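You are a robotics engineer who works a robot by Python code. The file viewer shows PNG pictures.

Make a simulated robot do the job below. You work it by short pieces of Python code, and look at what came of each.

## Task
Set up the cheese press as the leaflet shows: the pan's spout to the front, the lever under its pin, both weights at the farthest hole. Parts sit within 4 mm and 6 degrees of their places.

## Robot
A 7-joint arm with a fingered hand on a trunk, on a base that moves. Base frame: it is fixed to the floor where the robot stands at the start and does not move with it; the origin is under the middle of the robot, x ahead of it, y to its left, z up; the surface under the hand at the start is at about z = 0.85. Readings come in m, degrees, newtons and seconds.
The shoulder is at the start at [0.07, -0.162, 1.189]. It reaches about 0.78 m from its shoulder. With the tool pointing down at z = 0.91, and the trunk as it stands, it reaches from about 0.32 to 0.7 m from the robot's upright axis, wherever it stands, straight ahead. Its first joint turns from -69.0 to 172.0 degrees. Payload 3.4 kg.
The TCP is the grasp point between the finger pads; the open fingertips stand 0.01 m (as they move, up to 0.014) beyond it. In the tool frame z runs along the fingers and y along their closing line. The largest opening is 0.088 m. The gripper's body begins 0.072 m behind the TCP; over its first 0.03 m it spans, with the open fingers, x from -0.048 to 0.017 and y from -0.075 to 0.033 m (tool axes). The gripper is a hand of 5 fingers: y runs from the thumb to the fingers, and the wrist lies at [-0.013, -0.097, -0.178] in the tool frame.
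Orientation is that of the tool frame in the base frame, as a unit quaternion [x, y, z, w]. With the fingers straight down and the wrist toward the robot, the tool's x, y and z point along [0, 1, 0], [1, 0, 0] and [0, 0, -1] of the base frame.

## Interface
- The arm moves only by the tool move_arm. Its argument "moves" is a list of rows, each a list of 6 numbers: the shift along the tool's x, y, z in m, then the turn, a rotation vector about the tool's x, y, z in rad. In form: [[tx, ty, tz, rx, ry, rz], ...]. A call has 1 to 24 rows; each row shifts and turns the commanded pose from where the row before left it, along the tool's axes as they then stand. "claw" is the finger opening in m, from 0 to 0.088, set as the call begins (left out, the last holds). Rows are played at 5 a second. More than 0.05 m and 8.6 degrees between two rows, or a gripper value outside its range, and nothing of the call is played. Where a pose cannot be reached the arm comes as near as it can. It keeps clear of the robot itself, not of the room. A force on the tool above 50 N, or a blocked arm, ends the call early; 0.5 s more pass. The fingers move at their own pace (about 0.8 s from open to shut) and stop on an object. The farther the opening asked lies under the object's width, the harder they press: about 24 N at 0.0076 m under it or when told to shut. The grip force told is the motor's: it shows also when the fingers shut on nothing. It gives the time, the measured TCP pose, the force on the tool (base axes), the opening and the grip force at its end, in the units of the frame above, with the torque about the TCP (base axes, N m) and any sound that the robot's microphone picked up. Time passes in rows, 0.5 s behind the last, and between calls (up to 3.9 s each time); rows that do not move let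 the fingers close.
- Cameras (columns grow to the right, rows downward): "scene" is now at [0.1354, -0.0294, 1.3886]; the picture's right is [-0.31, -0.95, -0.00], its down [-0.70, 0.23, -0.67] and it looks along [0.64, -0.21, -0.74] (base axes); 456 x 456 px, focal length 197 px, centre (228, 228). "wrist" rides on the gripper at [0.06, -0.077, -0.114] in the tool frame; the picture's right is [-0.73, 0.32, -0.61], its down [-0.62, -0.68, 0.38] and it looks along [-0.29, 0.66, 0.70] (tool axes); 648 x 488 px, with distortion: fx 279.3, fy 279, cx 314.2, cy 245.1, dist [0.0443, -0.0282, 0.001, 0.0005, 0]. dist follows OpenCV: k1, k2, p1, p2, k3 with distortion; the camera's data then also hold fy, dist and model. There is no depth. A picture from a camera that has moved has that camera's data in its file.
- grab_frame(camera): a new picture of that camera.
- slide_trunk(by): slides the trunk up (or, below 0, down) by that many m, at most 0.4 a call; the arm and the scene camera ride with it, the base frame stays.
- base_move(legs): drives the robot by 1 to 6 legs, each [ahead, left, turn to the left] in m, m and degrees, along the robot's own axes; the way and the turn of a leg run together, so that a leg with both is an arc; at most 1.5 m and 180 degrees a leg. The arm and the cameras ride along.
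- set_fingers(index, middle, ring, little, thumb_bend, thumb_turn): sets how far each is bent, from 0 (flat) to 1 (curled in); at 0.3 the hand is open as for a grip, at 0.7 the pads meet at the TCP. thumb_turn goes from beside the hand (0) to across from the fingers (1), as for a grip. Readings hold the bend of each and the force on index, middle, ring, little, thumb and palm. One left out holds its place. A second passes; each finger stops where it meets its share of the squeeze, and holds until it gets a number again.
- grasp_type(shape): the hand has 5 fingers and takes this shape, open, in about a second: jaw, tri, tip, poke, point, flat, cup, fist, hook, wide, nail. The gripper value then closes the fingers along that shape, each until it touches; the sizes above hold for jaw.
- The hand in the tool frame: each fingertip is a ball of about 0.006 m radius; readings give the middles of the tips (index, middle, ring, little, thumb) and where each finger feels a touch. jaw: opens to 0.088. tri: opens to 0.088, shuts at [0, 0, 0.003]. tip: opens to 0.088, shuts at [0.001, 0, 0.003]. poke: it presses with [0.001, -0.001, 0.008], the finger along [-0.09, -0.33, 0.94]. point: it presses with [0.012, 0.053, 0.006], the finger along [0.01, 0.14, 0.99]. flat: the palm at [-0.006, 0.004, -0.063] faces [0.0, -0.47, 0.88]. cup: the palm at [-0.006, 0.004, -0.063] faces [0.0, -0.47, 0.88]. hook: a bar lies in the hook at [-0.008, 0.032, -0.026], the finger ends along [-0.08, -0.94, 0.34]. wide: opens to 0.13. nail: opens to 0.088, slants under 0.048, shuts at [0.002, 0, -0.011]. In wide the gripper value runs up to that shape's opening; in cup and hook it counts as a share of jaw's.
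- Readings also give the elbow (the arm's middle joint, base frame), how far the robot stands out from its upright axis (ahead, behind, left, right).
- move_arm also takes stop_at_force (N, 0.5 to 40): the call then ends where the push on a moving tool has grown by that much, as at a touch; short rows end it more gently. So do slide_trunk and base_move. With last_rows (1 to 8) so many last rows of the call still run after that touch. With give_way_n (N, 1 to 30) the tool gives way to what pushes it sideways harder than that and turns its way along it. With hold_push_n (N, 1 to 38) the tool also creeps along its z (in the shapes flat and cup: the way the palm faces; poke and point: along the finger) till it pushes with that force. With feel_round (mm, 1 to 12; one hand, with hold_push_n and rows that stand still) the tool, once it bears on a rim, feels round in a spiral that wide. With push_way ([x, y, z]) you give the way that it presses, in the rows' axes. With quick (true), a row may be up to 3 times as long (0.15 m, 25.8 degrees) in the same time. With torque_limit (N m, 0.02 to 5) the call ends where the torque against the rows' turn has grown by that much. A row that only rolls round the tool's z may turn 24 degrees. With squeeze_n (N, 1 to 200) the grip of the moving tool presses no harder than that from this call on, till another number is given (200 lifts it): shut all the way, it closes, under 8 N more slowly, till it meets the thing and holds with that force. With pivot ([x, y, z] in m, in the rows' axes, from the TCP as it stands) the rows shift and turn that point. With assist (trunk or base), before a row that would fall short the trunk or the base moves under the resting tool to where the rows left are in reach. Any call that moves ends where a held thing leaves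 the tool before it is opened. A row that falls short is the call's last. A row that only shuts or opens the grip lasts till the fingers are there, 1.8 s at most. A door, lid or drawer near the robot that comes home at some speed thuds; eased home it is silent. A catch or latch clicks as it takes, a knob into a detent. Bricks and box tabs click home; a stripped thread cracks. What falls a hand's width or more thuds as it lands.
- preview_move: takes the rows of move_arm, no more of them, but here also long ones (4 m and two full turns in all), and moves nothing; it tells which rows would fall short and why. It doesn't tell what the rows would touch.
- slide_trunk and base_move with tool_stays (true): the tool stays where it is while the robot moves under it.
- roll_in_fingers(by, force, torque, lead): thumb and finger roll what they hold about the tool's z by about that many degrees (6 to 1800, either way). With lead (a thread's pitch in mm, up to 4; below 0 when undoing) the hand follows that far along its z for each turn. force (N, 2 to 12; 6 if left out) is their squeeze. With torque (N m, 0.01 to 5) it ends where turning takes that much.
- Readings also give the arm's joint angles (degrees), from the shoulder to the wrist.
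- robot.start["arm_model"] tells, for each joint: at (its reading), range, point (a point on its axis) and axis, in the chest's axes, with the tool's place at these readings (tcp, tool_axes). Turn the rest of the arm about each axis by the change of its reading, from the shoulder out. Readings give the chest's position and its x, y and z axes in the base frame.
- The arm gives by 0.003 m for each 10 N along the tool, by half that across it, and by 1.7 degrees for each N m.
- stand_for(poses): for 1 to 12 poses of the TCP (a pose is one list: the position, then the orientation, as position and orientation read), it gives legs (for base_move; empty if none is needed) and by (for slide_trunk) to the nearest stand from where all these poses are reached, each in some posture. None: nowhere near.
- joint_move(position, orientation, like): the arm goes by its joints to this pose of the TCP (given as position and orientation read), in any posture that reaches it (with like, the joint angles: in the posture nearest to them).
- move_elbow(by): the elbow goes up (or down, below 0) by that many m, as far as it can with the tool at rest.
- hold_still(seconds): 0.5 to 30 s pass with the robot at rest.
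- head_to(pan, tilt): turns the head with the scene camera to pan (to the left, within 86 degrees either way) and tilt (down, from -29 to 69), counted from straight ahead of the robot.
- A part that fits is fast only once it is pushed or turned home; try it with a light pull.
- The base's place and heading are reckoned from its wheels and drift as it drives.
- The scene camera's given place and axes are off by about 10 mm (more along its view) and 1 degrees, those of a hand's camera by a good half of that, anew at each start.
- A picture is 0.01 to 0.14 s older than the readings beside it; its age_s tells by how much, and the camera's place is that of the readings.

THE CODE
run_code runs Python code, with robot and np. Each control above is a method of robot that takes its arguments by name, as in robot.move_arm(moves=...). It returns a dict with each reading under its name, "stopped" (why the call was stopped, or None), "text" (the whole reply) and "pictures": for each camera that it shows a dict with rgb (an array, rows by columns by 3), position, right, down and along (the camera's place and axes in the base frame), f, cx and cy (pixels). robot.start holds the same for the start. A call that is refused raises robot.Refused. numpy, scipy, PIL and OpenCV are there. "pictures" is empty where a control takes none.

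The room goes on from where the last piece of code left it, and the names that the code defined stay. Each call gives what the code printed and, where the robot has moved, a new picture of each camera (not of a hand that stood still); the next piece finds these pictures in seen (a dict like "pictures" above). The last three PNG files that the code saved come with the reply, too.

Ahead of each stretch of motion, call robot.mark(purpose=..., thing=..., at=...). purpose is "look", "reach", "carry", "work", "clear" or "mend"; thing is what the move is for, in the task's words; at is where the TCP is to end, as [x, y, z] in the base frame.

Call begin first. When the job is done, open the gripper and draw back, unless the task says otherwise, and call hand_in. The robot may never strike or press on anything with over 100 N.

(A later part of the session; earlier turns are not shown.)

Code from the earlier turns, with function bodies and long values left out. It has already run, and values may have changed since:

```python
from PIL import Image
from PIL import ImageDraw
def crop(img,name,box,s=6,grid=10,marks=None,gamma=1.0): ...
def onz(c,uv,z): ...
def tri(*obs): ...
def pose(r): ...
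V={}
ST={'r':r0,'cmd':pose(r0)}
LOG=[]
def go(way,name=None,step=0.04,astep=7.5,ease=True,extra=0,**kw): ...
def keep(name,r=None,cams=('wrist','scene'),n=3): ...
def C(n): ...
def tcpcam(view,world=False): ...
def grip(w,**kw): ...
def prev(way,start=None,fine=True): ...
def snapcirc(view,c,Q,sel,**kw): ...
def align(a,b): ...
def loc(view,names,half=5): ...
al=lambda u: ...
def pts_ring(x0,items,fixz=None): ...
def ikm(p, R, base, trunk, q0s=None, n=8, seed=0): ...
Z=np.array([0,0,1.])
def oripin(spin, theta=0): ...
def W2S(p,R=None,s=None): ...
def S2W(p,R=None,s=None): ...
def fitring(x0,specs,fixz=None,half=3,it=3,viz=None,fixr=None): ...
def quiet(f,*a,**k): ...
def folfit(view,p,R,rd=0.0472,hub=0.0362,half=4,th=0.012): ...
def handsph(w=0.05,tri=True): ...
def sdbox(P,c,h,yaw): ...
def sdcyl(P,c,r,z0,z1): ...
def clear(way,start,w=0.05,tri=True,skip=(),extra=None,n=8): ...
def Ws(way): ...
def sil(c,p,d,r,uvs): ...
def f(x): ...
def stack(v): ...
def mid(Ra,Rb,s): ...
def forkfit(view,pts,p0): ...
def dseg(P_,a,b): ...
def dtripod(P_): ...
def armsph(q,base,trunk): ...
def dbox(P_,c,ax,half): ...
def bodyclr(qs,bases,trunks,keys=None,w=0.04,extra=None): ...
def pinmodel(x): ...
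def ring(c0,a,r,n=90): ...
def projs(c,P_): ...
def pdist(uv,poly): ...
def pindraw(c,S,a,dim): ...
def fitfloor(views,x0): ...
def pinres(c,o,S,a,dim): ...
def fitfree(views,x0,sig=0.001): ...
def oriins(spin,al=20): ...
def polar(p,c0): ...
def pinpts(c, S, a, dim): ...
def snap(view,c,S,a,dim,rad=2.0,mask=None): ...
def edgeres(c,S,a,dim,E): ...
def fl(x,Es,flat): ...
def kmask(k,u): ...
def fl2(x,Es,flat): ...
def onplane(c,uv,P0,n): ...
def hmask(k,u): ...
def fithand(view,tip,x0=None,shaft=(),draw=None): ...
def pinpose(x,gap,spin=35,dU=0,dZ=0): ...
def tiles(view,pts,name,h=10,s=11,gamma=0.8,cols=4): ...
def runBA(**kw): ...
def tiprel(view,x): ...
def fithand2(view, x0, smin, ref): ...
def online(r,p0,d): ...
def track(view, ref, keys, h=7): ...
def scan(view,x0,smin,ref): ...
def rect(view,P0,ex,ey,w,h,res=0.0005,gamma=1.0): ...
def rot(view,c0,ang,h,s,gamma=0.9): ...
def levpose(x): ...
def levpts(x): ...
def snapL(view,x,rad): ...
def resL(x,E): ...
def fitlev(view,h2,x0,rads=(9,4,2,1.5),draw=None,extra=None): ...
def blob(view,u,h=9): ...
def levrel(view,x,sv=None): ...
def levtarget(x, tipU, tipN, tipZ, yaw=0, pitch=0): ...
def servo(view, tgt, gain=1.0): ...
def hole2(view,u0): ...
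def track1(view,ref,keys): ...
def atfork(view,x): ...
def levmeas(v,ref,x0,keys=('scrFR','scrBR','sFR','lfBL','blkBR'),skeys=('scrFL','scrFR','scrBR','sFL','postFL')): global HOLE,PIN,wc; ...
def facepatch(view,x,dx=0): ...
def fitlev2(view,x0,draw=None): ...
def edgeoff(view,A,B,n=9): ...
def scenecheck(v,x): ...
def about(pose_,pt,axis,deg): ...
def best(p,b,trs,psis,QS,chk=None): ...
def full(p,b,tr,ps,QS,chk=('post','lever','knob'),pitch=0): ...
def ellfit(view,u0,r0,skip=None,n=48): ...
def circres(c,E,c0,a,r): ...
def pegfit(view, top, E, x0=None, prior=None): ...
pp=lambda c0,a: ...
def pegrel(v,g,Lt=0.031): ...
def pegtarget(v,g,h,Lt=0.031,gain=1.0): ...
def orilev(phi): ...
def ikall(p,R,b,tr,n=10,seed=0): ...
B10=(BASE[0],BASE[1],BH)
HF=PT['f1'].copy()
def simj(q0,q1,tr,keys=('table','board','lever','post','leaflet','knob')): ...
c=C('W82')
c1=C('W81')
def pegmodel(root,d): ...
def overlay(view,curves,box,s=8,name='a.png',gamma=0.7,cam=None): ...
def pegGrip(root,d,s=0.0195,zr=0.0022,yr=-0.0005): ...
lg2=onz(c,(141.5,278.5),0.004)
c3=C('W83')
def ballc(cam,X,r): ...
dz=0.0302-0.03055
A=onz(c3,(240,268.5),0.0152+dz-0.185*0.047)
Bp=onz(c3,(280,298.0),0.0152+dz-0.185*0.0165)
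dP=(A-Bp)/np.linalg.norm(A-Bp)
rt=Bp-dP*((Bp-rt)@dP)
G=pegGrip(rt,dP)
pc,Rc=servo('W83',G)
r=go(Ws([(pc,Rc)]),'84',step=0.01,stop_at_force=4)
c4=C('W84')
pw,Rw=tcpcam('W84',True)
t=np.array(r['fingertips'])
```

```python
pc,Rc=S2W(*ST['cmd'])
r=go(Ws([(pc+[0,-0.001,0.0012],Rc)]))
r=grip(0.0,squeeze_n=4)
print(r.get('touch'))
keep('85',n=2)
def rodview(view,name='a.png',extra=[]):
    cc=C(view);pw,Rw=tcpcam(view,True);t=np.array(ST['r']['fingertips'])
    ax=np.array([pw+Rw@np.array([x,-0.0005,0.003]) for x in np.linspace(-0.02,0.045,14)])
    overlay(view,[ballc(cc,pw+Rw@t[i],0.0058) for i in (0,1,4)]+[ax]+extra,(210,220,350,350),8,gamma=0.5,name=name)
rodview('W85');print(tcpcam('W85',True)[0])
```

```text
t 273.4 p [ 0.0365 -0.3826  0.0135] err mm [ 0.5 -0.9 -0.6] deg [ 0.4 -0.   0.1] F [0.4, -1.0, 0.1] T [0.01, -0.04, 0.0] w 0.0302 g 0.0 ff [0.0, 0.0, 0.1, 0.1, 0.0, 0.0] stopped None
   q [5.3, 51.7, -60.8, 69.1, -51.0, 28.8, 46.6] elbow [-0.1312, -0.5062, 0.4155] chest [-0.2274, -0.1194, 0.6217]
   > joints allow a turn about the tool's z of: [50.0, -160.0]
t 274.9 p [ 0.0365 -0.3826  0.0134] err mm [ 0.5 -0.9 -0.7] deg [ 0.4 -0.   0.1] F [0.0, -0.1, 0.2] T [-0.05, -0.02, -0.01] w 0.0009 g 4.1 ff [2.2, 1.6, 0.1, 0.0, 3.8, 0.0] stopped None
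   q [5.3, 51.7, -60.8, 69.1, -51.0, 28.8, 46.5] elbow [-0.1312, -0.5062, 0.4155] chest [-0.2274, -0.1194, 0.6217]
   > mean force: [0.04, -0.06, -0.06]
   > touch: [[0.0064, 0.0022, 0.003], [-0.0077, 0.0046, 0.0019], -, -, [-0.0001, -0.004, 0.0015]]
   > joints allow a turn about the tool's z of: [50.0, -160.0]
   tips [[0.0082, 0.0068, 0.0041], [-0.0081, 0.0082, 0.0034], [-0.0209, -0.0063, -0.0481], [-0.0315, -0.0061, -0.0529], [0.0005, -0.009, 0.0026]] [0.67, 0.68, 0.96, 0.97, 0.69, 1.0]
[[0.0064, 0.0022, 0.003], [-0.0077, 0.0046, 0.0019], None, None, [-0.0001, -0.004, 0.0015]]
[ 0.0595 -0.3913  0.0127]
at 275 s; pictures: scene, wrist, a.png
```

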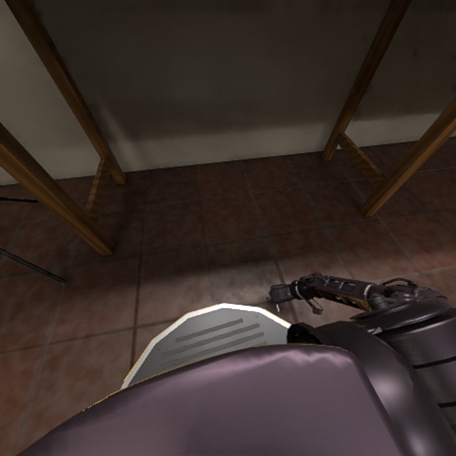

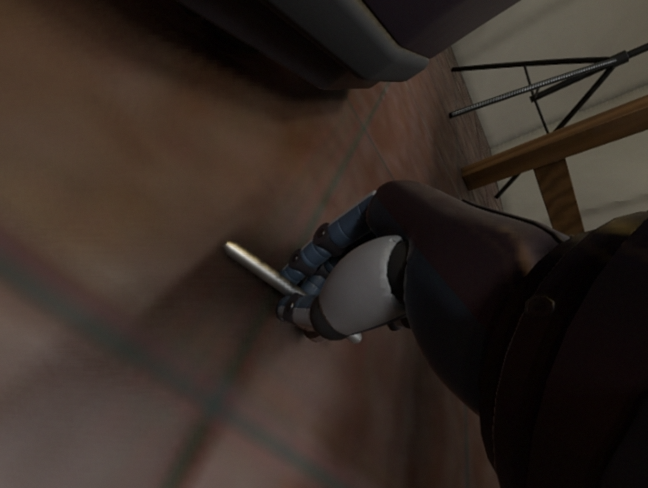

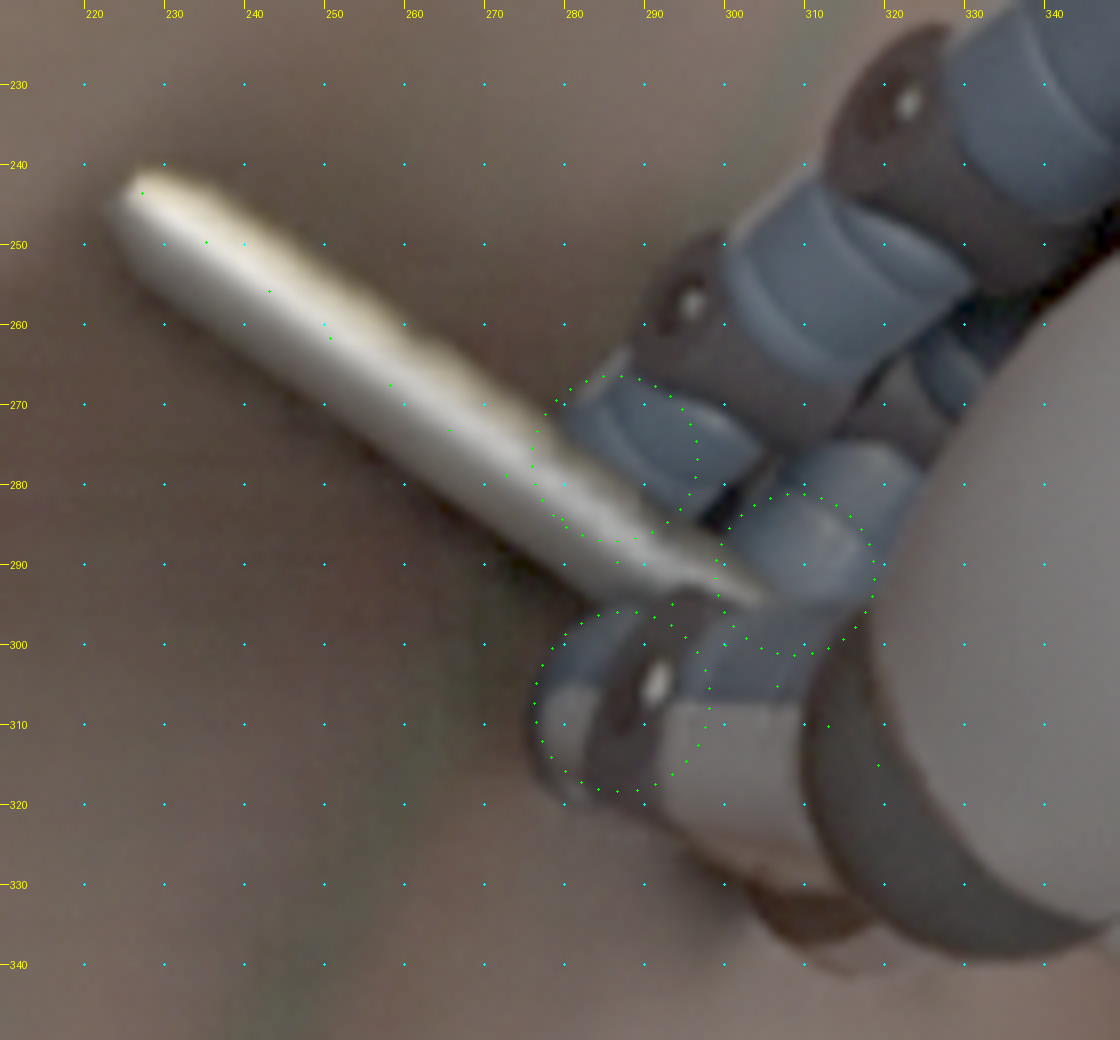

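```python
robot.mark(purpose='mend',thing='peg',at=W2S(HF+[0,0,0.06]).round(3).tolist())
pc,Rc=S2W(*ST['cmd'])
r=go(Ws([(pc+[0,0,0.12],Rc)]),step=0.03)
print(r['fingertips'],r.get('touch'))
keep('86',n=2)
rodview('W86')
crop(V['W86']['rgb'],'b.png',(290,310,370,360),12,gamma=0.5)
crop(V['W85']['rgb'],'c.png',(290,310,370,360),12,gamma=0.5)
```

```text
t 276.5 p [ 0.0344 -0.3842  0.1325] err mm [-1.6 -2.5 -1.6] deg [ 0.  -0.3 -0. ] F [0.5, 0.3, -0.5] T [0.0, -0.02, -0.02] w 0.0001 g 4.2 ff [0.0, 0.0, 0.1, 0.0, 0.0, 0.1] stopped None
   q [14.4, 74.0, -73.2, 102.5, -62.8, 17.8, 73.1] elbow [-0.1277, -0.5714, 0.5152] chest [-0.2274, -0.1195, 0.6217]
   > joints allow a turn about the tool's z of: [50.0, -170.0]
[[0.0065, 0.002, 0.0026], [-0.0082, 0.0046, 0.0036], [-0.021, -0.004, -0.0524], [-0.0302, -0.0047, -0.0565], [0.0001, -0.0038, 0.0015]] None
at 276 s; pictures: scene, wrist, a.png, b.png, c.png
```

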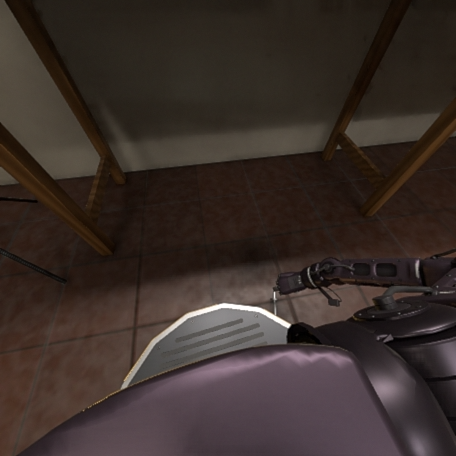

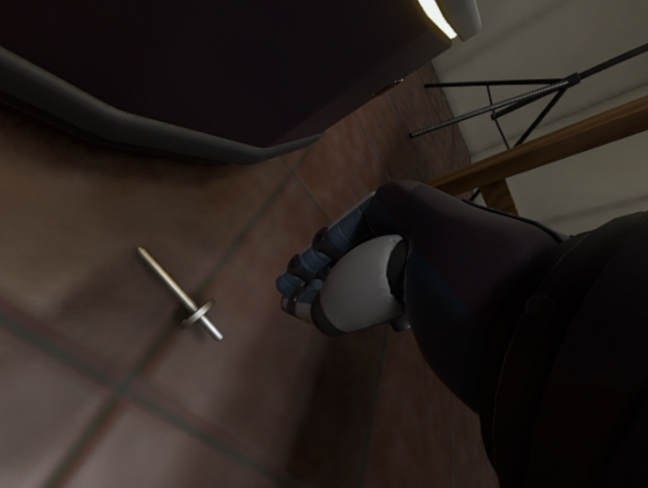

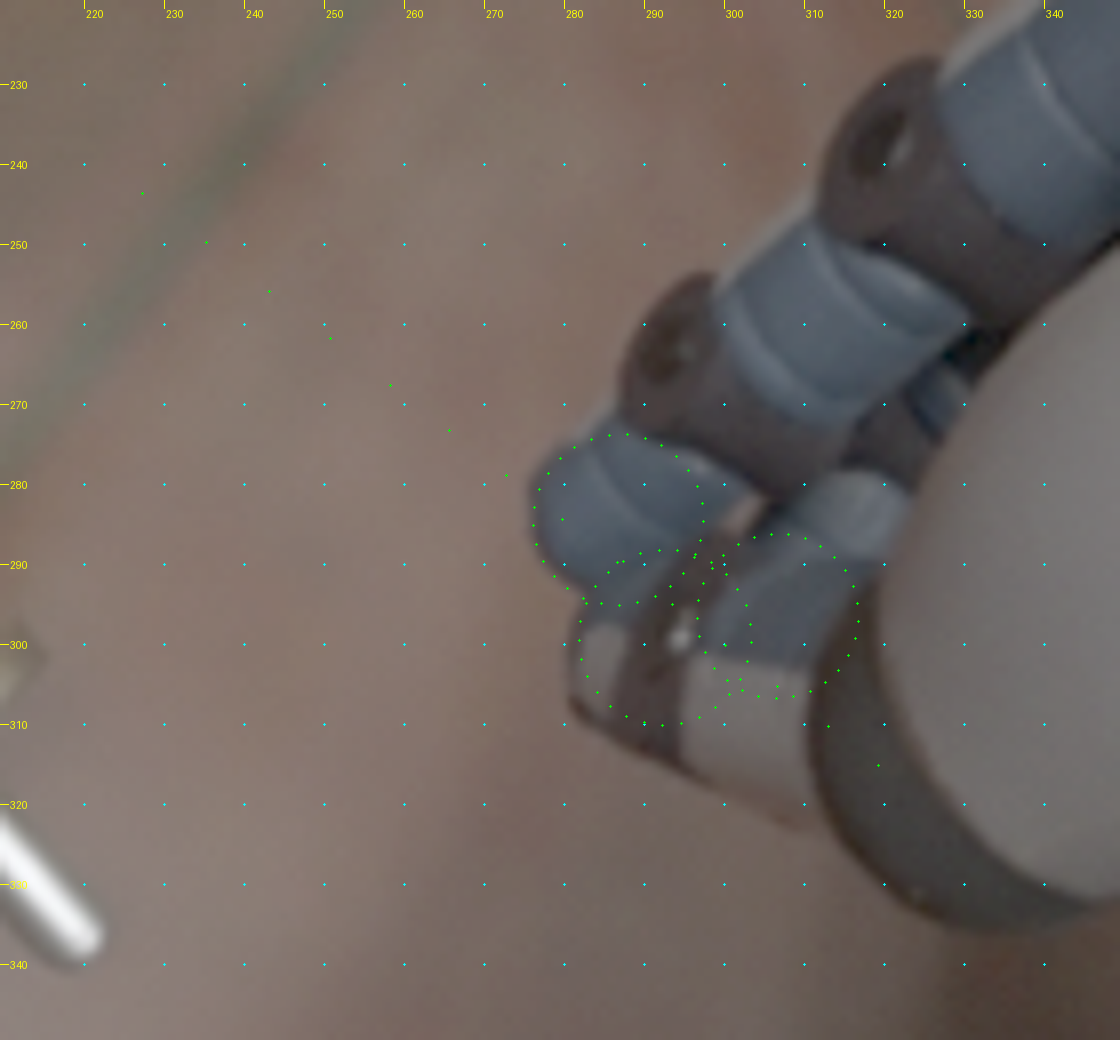

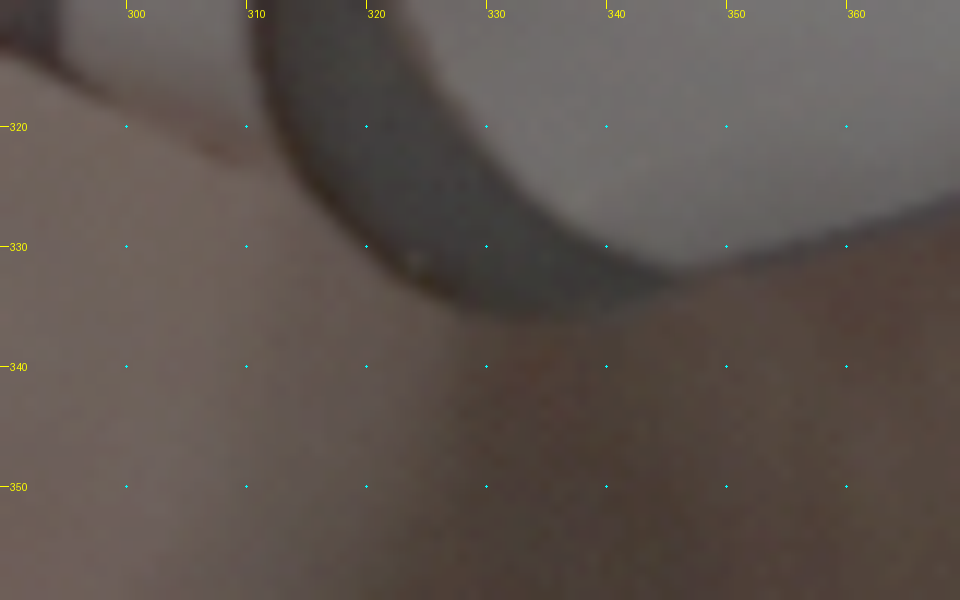

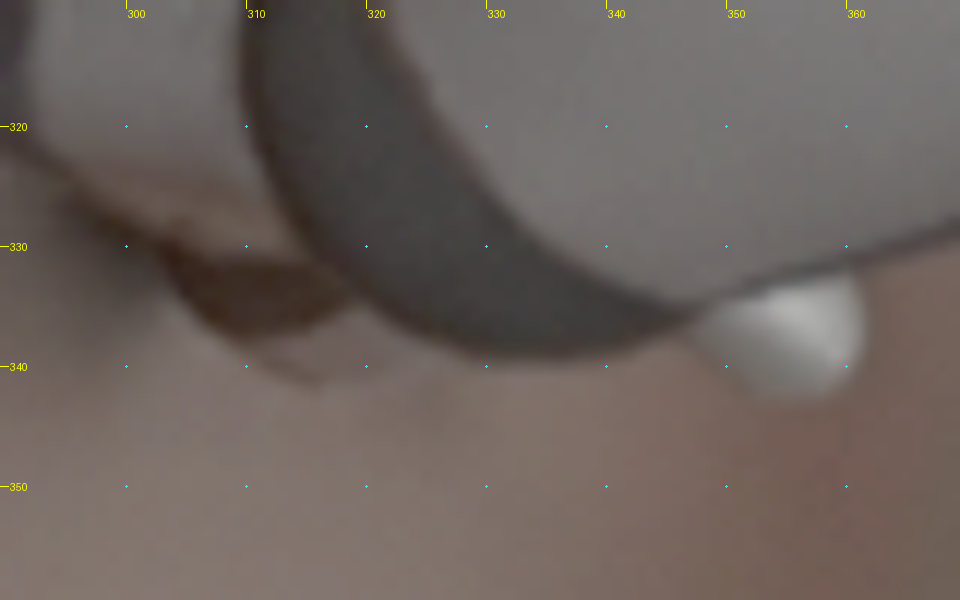

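```python
for r in LOG:
    if 221<r['time']<250 or 120<r['time']<152:
        t=np.array(r['fingertips'])
        print(r['time'],r['shape'],np.round(r['position'],3),'w',r['width'],'g',r['grip_force'],'F',r['force'],r['finger forces'],t[[0,1,4]].tolist(),r.get('touch'),r['stopped'])
print([ (k,V[k].get('time')) for k in V if k[0]=='W'][-30:])
print(V['W85'].keys())
```

```text
129.5 tri [0.491 0.99  0.055] w 0.0375 g 0.0 F [-0.5, -0.1, -0.8] [0.1, 0.0, 0.0, 0.1, 0.0, 0.0] [[0.0075, 0.025, 0.0025], [-0.0077, 0.0256, 0.0025], [0.0003, -0.0255, 0.0032]] None None
131.8 tri [0.476 0.988 0.012] w 0.0375 g 0.0 F [0.3, 0.7, -0.9] [0.0, 0.0, 0.1, 0.0, 0.0, 0.0] [[0.0075, 0.025, 0.0025], [-0.0077, 0.0256, 0.0025], [0.0003, -0.0255, 0.0032]] None None
135.1 tri [0.5   0.993 0.11 ] w 0.016 g 6.8 F [0.5, 0.4, -0.1] [3.9, 2.8, 0.0, 0.0, 6.6, 0.1] [[0.0074, 0.0126, 0.0029], [-0.0064, 0.0141, 0.0031], [0.0001, -0.0157, 0.0033]] [[0.0074, 0.0084, 0.0033], [-0.0074, 0.0106, 0.0042], None, None, [-0.0007, -0.0123, 0.0035]] None
150.4 tri [0.177 1.137 1.154] w 0.0143 g 5.2 F [0.1, 0.4, -1.1] [3.3, 1.8, 0.0, 0.0, 4.9, 0.1] [[0.009, 0.0134, 0.0043], [-0.0076, 0.0138, 0.0042], [0.0001, -0.0157, 0.0033]] [[0.0078, 0.0089, 0.0033], [-0.007, 0.0097, 0.0037], None, None, [0.0017, -0.012, 0.003]] None
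221.4 tri [ 0.431 -0.113  1.089] w 0.0392 g 0.0 F [-0.3, -0.1, -0.1] [0.1, 0.0, 0.0, 0.0, 0.0, 0.0] [[0.0075, 0.0265, 0.0028], [-0.0078, 0.0263, 0.0023], [-0.0004, -0.0272, 0.0033]] None None
223.0 tri [ 0.477 -0.16   1.166] w 0.0391 g 0.1 F [0.0, -1.1, 0.6] [0.0, 0.1, 0.0, 0.0, 0.1, 0.0] [[0.0075, 0.0265, 0.0028], [-0.0078, 0.0263, 0.0023], [0.0, -0.0253, 0.0022]] None None
228.5 tip [0.584 0.161 0.981] w 0.0312 g 0.0 F [0.1, -0.1, -0.1] [0.0, 0.0, 0.0, 0.1, 0.0, 0.1] [[0.0001, 0.021, 0.0028], [-0.0081, -0.0036, -0.0401], [-0.0003, -0.0221, 0.0032]] None None
230.7 tip [0.584 0.164 0.94 ] w 0.0301 g 0.0 F [-0.1, -0.3, -0.4] [0.0, 0.0, 0.0, 0.1, 0.1, 0.0] [[0.0001, 0.021, 0.0028], [-0.0081, -0.0036, -0.0401], [-0.0003, -0.0221, 0.0032]] None None
235.2 tip [0.585 0.163 0.991] w 0.0011 g 5.1 F [0.6, 0.4, 0.1] [5.2, 0.0, 0.0, 0.1, 4.9, 0.0] [[0.001, 0.0068, 0.0038], [-0.0081, -0.0033, -0.0472], [-0.0004, -0.0089, 0.0017]] [[-0.0002, 0.0035, 0.0039], None, None, None, [-0.0009, -0.0039, 0.0033]] None
240.1 tip [ 0.412 -0.267  1.2  ] w 0.0006 g 5.5 F [-0.2, -0.5, -0.6] [4.9, 0.0, 0.1, 0.1, 4.6, 0.0] [[0.001, 0.0068, 0.0038], [-0.0081, -0.0033, -0.0472], [-0.0006, -0.0088, 0.0033]] [[0.0006, 0.0045, 0.0039], None, None, None, [-0.0008, -0.0043, 0.0026]] None
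241.0 tip [ 0.41  -0.264  1.182] w 0.0 g 5.4 F [-0.3, -0.8, 0.4] [5.1, 0.0, 0.0, 0.1, 5.1, 0.1] [[0.001, 0.0068, 0.0038], [-0.0081, -0.0033, -0.0472], [0.0011, -0.0079, 0.003]] [[0.0004, 0.0041, 0.005], None, None, None, [0.0, -0.0043, 0.0026]] None
242.5 tip [ 0.41  -0.266  1.175] w 0.0 g 5.2 F [0.7, -0.3, 0.5] [0.1, 0.0, 0.0, 0.1, 0.1, 0.1] [[0.0027, 0.0039, 0.0034], [-0.0084, -0.0035, -0.0487], [0.0004, -0.0056, 0.0018]] None stopped in row 5: the force on the tool changed by as much as was asked; the commanded pose now lies on the row's line, as far along as the tool got
[('W57', None), ('W58', None), ('W59', None), ('W60', None), ('W61', None), ('W62', None), ('W63', None), ('W64', None), ('W65', None), ('W66', None), ('W67', None), ('W68', None), ('W69', None), ('W70', None), ('W71', None), ('W72', None), ('W73', None), ('W74', None), ('W75', None), ('W76', None), ('W77', None), ('W78', None), ('W79', None), ('W80', None), ('W81', None), ('W82', None), ('W83', None), ('W84', None), ('W85', None), ('W86', None)]
dict_keys(['position', 'right', 'down', 'along', 'f', 'cx', 'cy', 'fy', 'dist', 'model', 'age_s', 'rgb', 'kind', 'tcp', 'tips', 'stand', 'cmd'])
at 276 s; pictures: none, as the robot has not moved
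```

```python
names=['W71','W72','W73','W74','W75','W76','W77','W78']
ims=[]
for n in names:
    print(n,np.round(V[n]['tcp'][0],3) if isinstance(V[n]['tcp'],tuple) else V[n]['tcp'])
    crop(V[n]['rgb'],'t.png',(215,250,345,380),3,grid=20,gamma=0.6);im=Image.open('t.png').copy();ImageDraw.Draw(im).text((30,370),n,fill=(255,255,255));ims.append(im)
o=Image.new('RGB',(394*4,394*2))
for i,im in enumerate(ims):o.paste(im,(394*(i%4),394*(i//4)))
o.save('a.png');import os;os.remove('t.png')
```

```text
W71 [0.584 0.164 0.94 ]
W72 [0.584 0.165 0.94 ]
W73 [0.585 0.163 0.991]
W74 [ 0.412 -0.267  1.2  ]
W75 [ 0.41  -0.264  1.182]
W76 [ 0.41  -0.266  1.175]
W77 [ 0.41  -0.265  1.175]
W78 [-0.354 -0.232  1.175]
at 276 s; pictures: a.png
```

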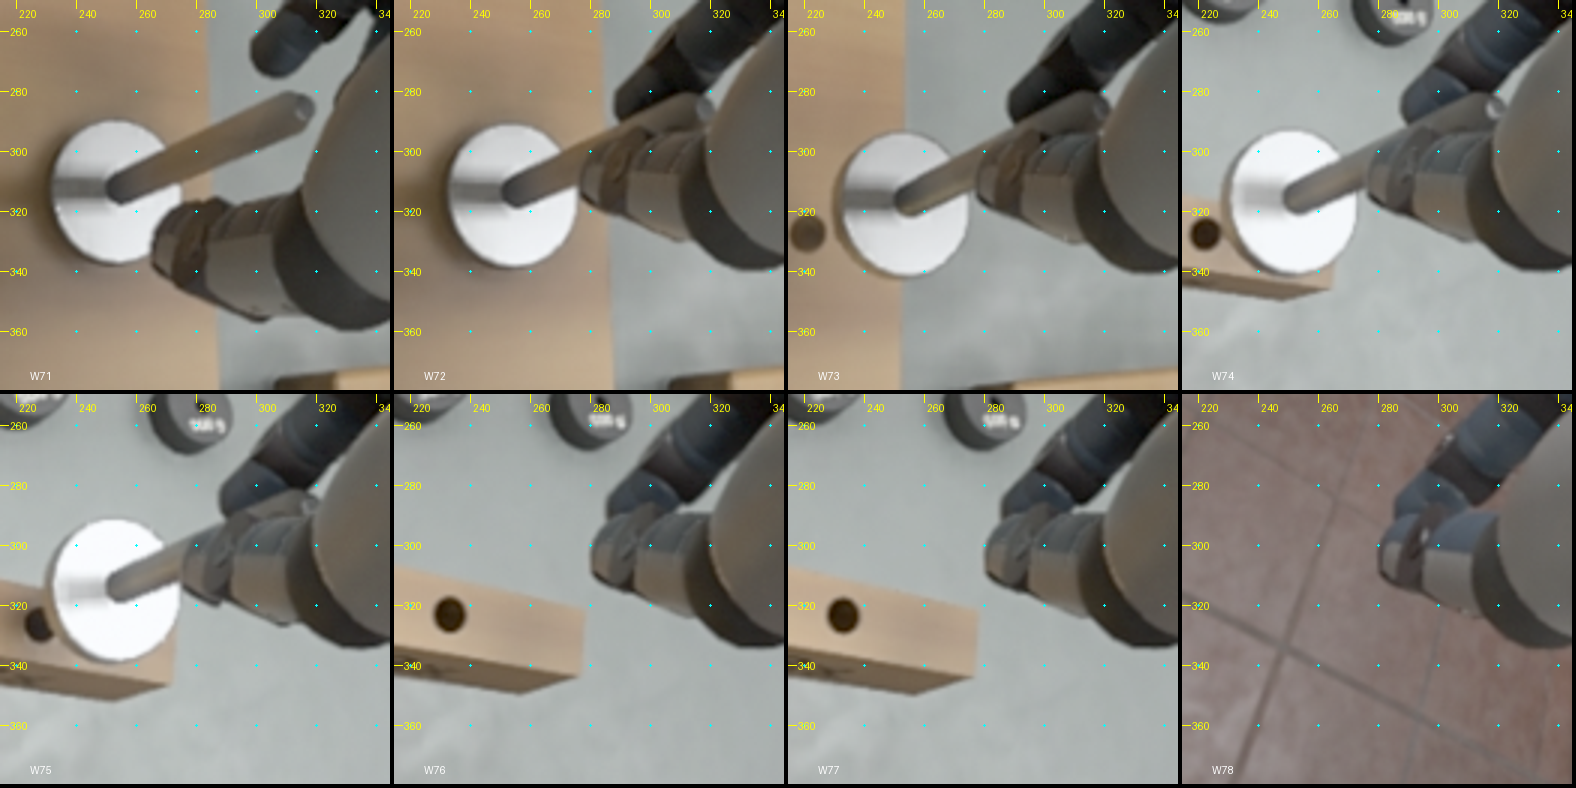

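```python
keep('87',n=4)
crop(V['W87']['rgb'],'a.png',(125,235,235,350),9,gamma=0.6)
d=np.abs(V['W87']['rgb'].astype(float)-V['W86']['rgb'])[235:350,125:235].mean(2);print(d.max())
for r in LOG[:45]:
    if r['width']<0.012:
        t=np.array(r['fingertips']);print(r['time'],r['shape'],np.round(r['position'],3),'w',r['width'],'g',r['grip_force'],r['finger forces'],t[[0,1,4]].tolist())
```

```text
4.333333333333333
12.0 tri [ 0.412 -0.527  0.865] w 0.0008 g 23.8 [10.3, 9.9, 0.1, 0.0, 20.4, 0.0] [[0.0061, 0.0039, 0.0029], [-0.0077, 0.0035, 0.0038], [-0.0011, -0.0059, 0.0007]]
13.4 tri [ 0.408 -0.529  0.914] w 0.0004 g 24.0 [14.5, 12.4, 0.0, 0.0, 25.0, 0.0] [[0.0074, 0.0049, 0.0035], [-0.0081, 0.0053, 0.0027], [0.0, -0.0053, 0.0011]]
17.3 tri [ 0.415 -0.105  0.918] w 0.0004 g 24.0 [12.8, 12.5, 0.1, 0.0, 25.1, 0.1] [[0.0057, 0.0043, 0.0023], [-0.0081, 0.0053, 0.0027], [-0.0009, -0.005, 0.0014]]
19.4 tri [ 0.412 -0.105  0.895] w 0.0004 g 23.8 [13.6, 12.8, 0.0, 0.0, 26.2, 0.0] [[0.0077, 0.0033, 0.0027], [-0.0081, 0.0053, 0.0027], [0.0002, -0.0051, 0.0006]]
20.4 tri [ 0.41  -0.106  0.893] w 0.0005 g 24.1 [14.4, 13.5, 0.1, 0.1, 25.4, 0.0] [[0.0077, 0.0033, 0.0027], [-0.0081, 0.0053, 0.0027], [0.0002, -0.0051, 0.0006]]
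94.7 tri [0.555 0.214 0.963] w 0.0097 g 22.5 [12.6, 11.4, 0.0, 0.0, 19.6, 0.0] [[0.0123, 0.0097, 0.0031], [-0.0054, 0.0097, 0.0032], [-0.0022, -0.0135, 0.0017]]
96.1 tri [0.544 0.225 1.012] w 0.0 g 16.5 [0.0, 0.1, 0.0, 0.1, 0.1, 0.0] [[0.0079, 0.0043, 0.0043], [-0.0063, 0.0016, 0.0025], [0.0007, -0.004, 0.0019]]
at 276 s; pictures: a.png
```

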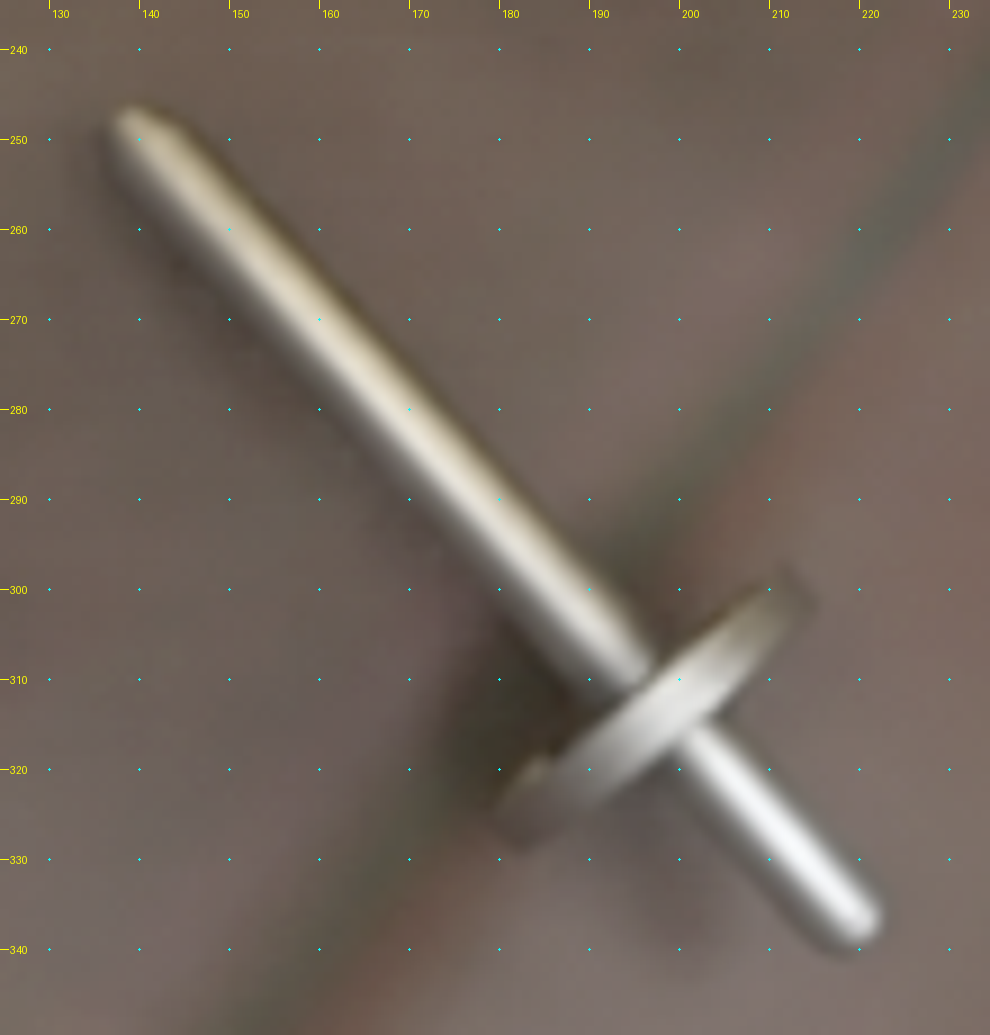

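```python
c=C('W87')
lg=onz(c,(138.0,248.3),0.003);rt=onz(c,(194.8,311.0),0.0152);sh=onz(c,(219.3,337.5),0.021);dP=(lg-rt)/np.linalg.norm(lg-rt)
print(lg,rt,sh,dP,np.linalg.norm(lg-rt),np.linalg.norm(sh-rt),np.degrees(np.arctan2(dP[1],dP[0])))
overlay('W87',pegmodel(rt,dP),(125,235,235,350),9)
def flGrip(rt,d,sgn,h=0.0098):
    y=d*sgn;z=-Z-y*(-Z@y);z/=np.linalg.norm(z);R=np.array([np.cross(y,z),y,z]).T
    return rt-d*0.0025-z*(h+0.003)+y*0.0005,R
def orif(phi,sgn):
    z=np.array([np.cos(np.radians(phi)),np.sin(np.radians(phi)),0]);y=Z*sgn;return np.array([np.cross(y,z),y,z]).T
TR=0.6217-1.189
for sgn in (1,-1):
    G=flGrip(rt,dP,sgn);print('sgn',sgn,G[0].round(3))
    for b in (B10,(B10[0]-0.1,B10[1],B10[2])):
        print('  pick',np.round(b,2),ikall(G[0],G[1],b,TR))
    for phi in (-30,-6,20,45):
        for tr in (0.0,0.2):
            print('  ins',phi,tr,ikall(HF+[-0.012,0,0.04],orif(phi,sgn),B10,tr))
```

```text
[-0.002  -0.3665  0.003 ] [ 0.0584 -0.3877  0.0152] [ 0.0856 -0.3969  0.021 ] [-0.9272  0.3244 -0.1875] 0.06508012157606193 0.02935782382333261 160.71645590609273
sgn 1 [ 0.058 -0.388  0.028]
  pick [-0.21 -0.13 -0.11] [(29.3, [40, 46, -103, 75, 88, -52, -133]), (27.0, [37, 46, -98, 75, -94, 54, 47])]
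  pick [-0.31 -0.13 -0.11] [(20.5, [47, 31, -104, 46, -76, 61, 28]), (20.0, [47, 31, -105, 46, 106, -60, -152]), (10.3, [37, 31, -76, 46, 82, -71, -151]), (8.5, [45, -10, 100, 46, -78, -73, 156])]
  ins -30 0.0 [(27.9, [30, 5, -27, 96, 84, 51, -101]), (26.2, [31, 8, -30, 96, -93, -55, 79])]
  ins -30 0.2 [(14.2, [24, -2, -22, 56, 48, 67, -54]), (11.9, [25, 0, -27, 56, -126, -69, 124])]
  ins -6 0.0 [(40.3, [27, 18, -25, 104, 96, 32, -87]), (31.5, [23, 9, -15, 104, -90, -21, 92]), (31.2, [36, 30, -43, 104, -76, -50, 97])]
  ins -6 0.2 [(25.8, [21, 13, -33, 67, 51, 55, -36]), (21.0, [24, 17, -42, 67, -119, -60, 140])]
  ins 20 0.0 [(44.8, [26, 25, -17, 99, 39, 11, -7]), (34.7, [24, 12, -3, 99, -51, 13, 73]), (29.5, [45, 46, -55, 99, -90, -39, 143])]
  ins 20 0.2 [(30.1, [23, 18, -25, 61, 18, 51, 10])]
  ins 45 0.0 [(45.5, [34, 27, -14, 82, -22, 36, 72]), (44.8, [43, 42, -41, 82, 26, 36, 38]), (33.9, [33, 11, 7, 82, 124, -47, -87]), (18.1, [51, 47, -57, 82, -136, -41, -154]), (8.2, [66, 50, -82, 82, -117, -51, -164])]
  ins 45 0.2 []
sgn -1 [ 0.059 -0.388  0.028]
  pick [-0.21 -0.13 -0.11] [(40.6, [-25, 33, -29, 89, -52, -38, 102]), (34.4, [-19, 40, -44, 89, 130, 46, -68]), (27.1, [-9, 45, -61, 89, -47, -54, 121])]
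  pick [-0.31 -0.13 -0.11] [(46.5, [-11, 28, -28, 80, -38, -35, 85]), (33.1, [6, 41, -63, 80, -35, -48, 113]), (21.8, [-8, 32, -36, 80, 142, 38, -87])]
  ins -30 0.0 [(11.2, [127, 14, -134, 97, -111, 70, 115]), (11.1, [127, 15, -134, 97, 69, -70, -65])]
  ins -30 0.2 [(8.6, [97, 13, -134, 90, -136, 72, 130]), (6.3, [95, 15, -130, 90, 42, -75, -52])]
  ins -6 0.0 [(15.3, [117, 36, -117, 109, -129, 66, 92]), (15.2, [117, 36, -117, 109, 51, -66, -88])]
  ins -6 0.2 [(14.5, [79, 36, -106, 102, 19, -66, -82]), (8.6, [55, 36, -72, 102, 11, -72, -105])]
  ins 20 0.0 [(31.8, [103, 52, -99, 109, 60, -49, -128]), (21.0, [86, 51, -76, 109, -123, 60, 44]), (19.6, [84, 51, -72, 109, 57, -61, -137])]
  ins 20 0.2 [(42.5, [74, 48, -100, 101, 23, -37, -110]), (13.4, [51, 46, -66, 101, -151, 45, 44]), (6.8, [22, 0, 4, 101, 19, -74, 159])]
  ins 45 0.0 [(35.7, [91, 56, -82, 96, -84, 45, -6])]
  ins 45 0.2 [(55.5, [67, 52, -86, 88, -90, 23, -17]), (24.1, [90, 48, -123, 88, -48, 6, -43]), (17.3, [94, 46, -130, 88, -2, 4, -86]), (14.7, [41, 43, -43, 88, 74, -46, 157])]
at 276 s; pictures: a.png
```

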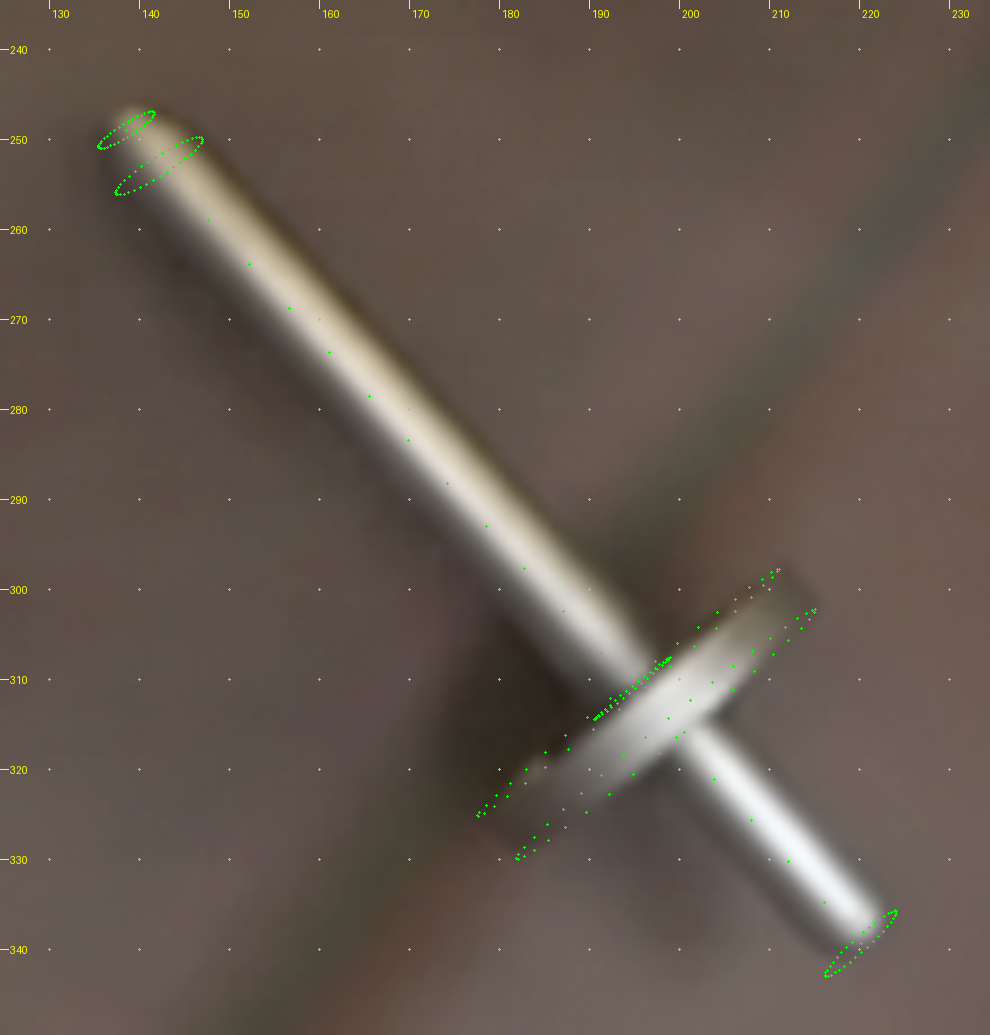

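```python
G=flGrip(rt,dP,1);print(G)
robot.mark(purpose='mend',thing='peg',at=W2S(G[0]).round(3).tolist())
pc,Rc=S2W(*ST['cmd'])
way=Ws([(G[0]-G[1][:,2]*0.024,G[1])])
if prev(way):
    r=go(way,'88',claw=0.02,extra=1)
    print(r['fingertips'])
    c8=C('W88');pw,Rw=tcpcam('W88',True);t=np.array(r['fingertips']);print(pw,S2W(*pose(r))[0])
    overlay('W88',[ballc(c8,pw+Rw@t[i],0.0058) for i in (0,1,4)]+pegmodel(rt,dP),(220,200,360,360),7,gamma=0.5)
```

```text
(array([ 0.058 , -0.3875,  0.0281]), array([[-0.3302, -0.9272,  0.1769],
       [-0.9439,  0.3244, -0.0619],
       [ 0.    , -0.1875, -0.9823]]))
11 rows: every row is in reach
t 280.0 p [ 0.0277 -0.3791  0.0497] err mm [-1.7 -1.2 -2. ] deg [ 0.2 -0.2 -0.2] F [-0.3, -0.7, -1.0] T [0.02, -0.02, 0.0] w 0.0203 g 0.1 ff [0.0, 0.0, 0.0, 0.0, 0.1, 0.1] stopped None
   q [32.5, 50.4, -88.2, 83.0, -101.3, 59.7, 50.5] elbow [-0.0454, -0.5008, 0.4371] chest [-0.2272, -0.1193, 0.6217]
   > joints allow a turn about the tool's z of: [120.0, -80.0]
[[0.0074, 0.0157, 0.0029], [-0.0082, 0.0161, 0.0038], [-0.0206, -0.0065, -0.0472], [-0.0311, -0.0071, -0.0522], [-0.0001, -0.0176, 0.0021]]
[ 0.0533 -0.3875  0.0512] [ 0.052  -0.3872  0.0497]
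at 280 s; pictures: scene, wrist, a.png
```

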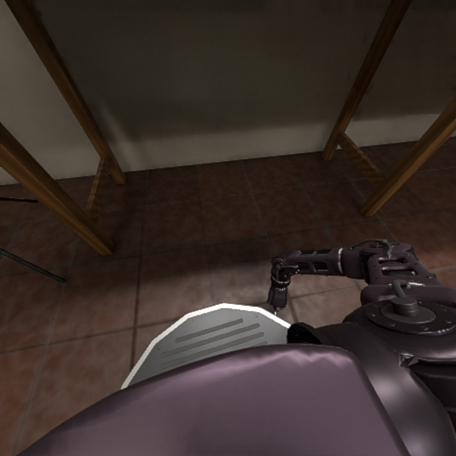

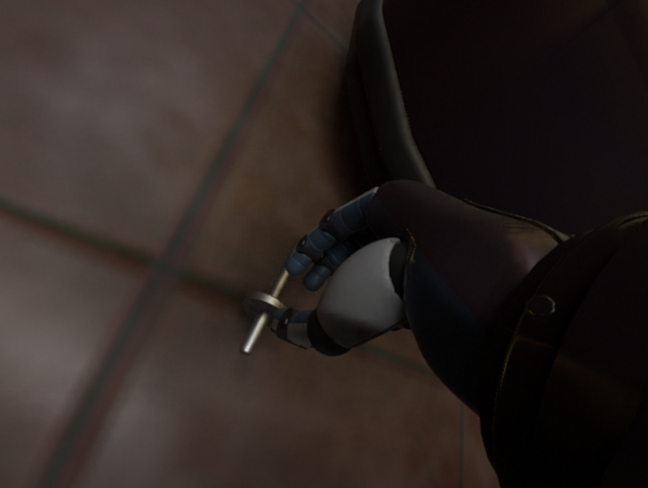

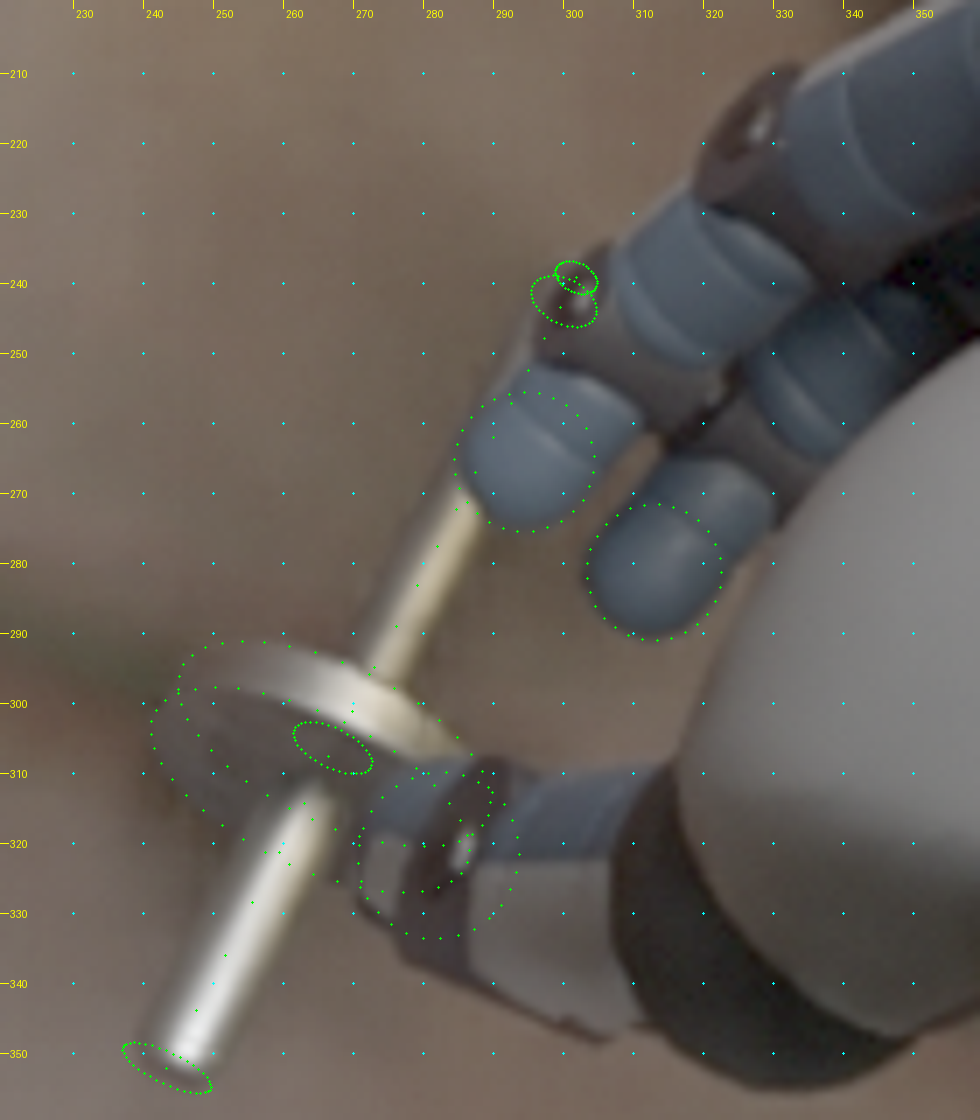

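```python
dz=0.0512-0.0504
sh8=onz(c8,(244.6,351.5),0.0208+dz);a8=onz(c8,(263.9,313.5),0.0162+dz);b8=onz(c8,(284.8,272.0),0.0152-0.1875*0.033+dz);print(sh8,a8,b8)
d8=(b8-sh8)/np.linalg.norm(b8-sh8);print(d8,dP)
d8=(d8+dP)/2;d8/=np.linalg.norm(d8)
rt8=a8+d8*((rt-a8)@d8);print(rt8,rt)
overlay('W88',pegmodel(rt8,d8),(230,260,300,360),10,gamma=0.5,name='b.png')
G=flGrip(rt8,d8,1)
pc,Rc=servo('W88',G);print(G[0],pc)
r=go(Ws([(pc,Rc)]),'89',step=0.012,stop_at_force=4)
c9=C('W89');pw,Rw=tcpcam('W89',True);t=np.array(r['fingertips']);print(pw,S2W(*pose(r))[0],G[0],r['fingertips'])
overlay('W89',[ballc(c9,pw+Rw@t[i],0.0058) for i in (0,1,4)]+pegmodel(rt8,d8),(240,230,340,360),8,gamma=0.5)
```

```text
[ 0.0867 -0.3973  0.0216] [ 0.0633 -0.3894  0.017 ] [ 0.0311 -0.3782  0.0098]
[-0.9273  0.3185 -0.1966] [-0.9272  0.3244 -0.1875]
[ 0.0582 -0.3876  0.0159] [ 0.0584 -0.3877  0.0152]
[ 0.0578 -0.3874  0.0289] [ 0.0581 -0.3859  0.0294]
t 281.3 p [ 0.0309 -0.3782  0.0278] err mm [-3.  -0.3 -1.6] deg [ 0.2  0.  -0.2] F [-0.1, -1.1, 0.4] T [-0.02, -0.02, 0.01] w 0.0203 g 0.0 ff [0.1, 0.0, 0.0, 0.0, 0.4, 0.1] stopped None
   q [31.5, 46.5, -88.1, 75.9, -100.4, 58.7, 46.8] elbow [-0.0401, -0.4882, 0.4238] chest [-0.2272, -0.1192, 0.6217]
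   > touch: [-, -, -, -, [-0.0015, -0.0192, 0.0103]]
   > joints allow a turn about the tool's z of: [120.0, -80.0]
[ 0.056  -0.3872  0.0286] [ 0.0552 -0.3863  0.0278] [ 0.0578 -0.3874  0.0289] [[0.0074, 0.0157, 0.0029], [-0.0082, 0.0161, 0.0038], [-0.0206, -0.0065, -0.0472], [-0.0311, -0.0071, -0.0522], [-0.0001, -0.0176, 0.0021]]
at 281 s; pictures: scene, wrist, b.png, a.png
```

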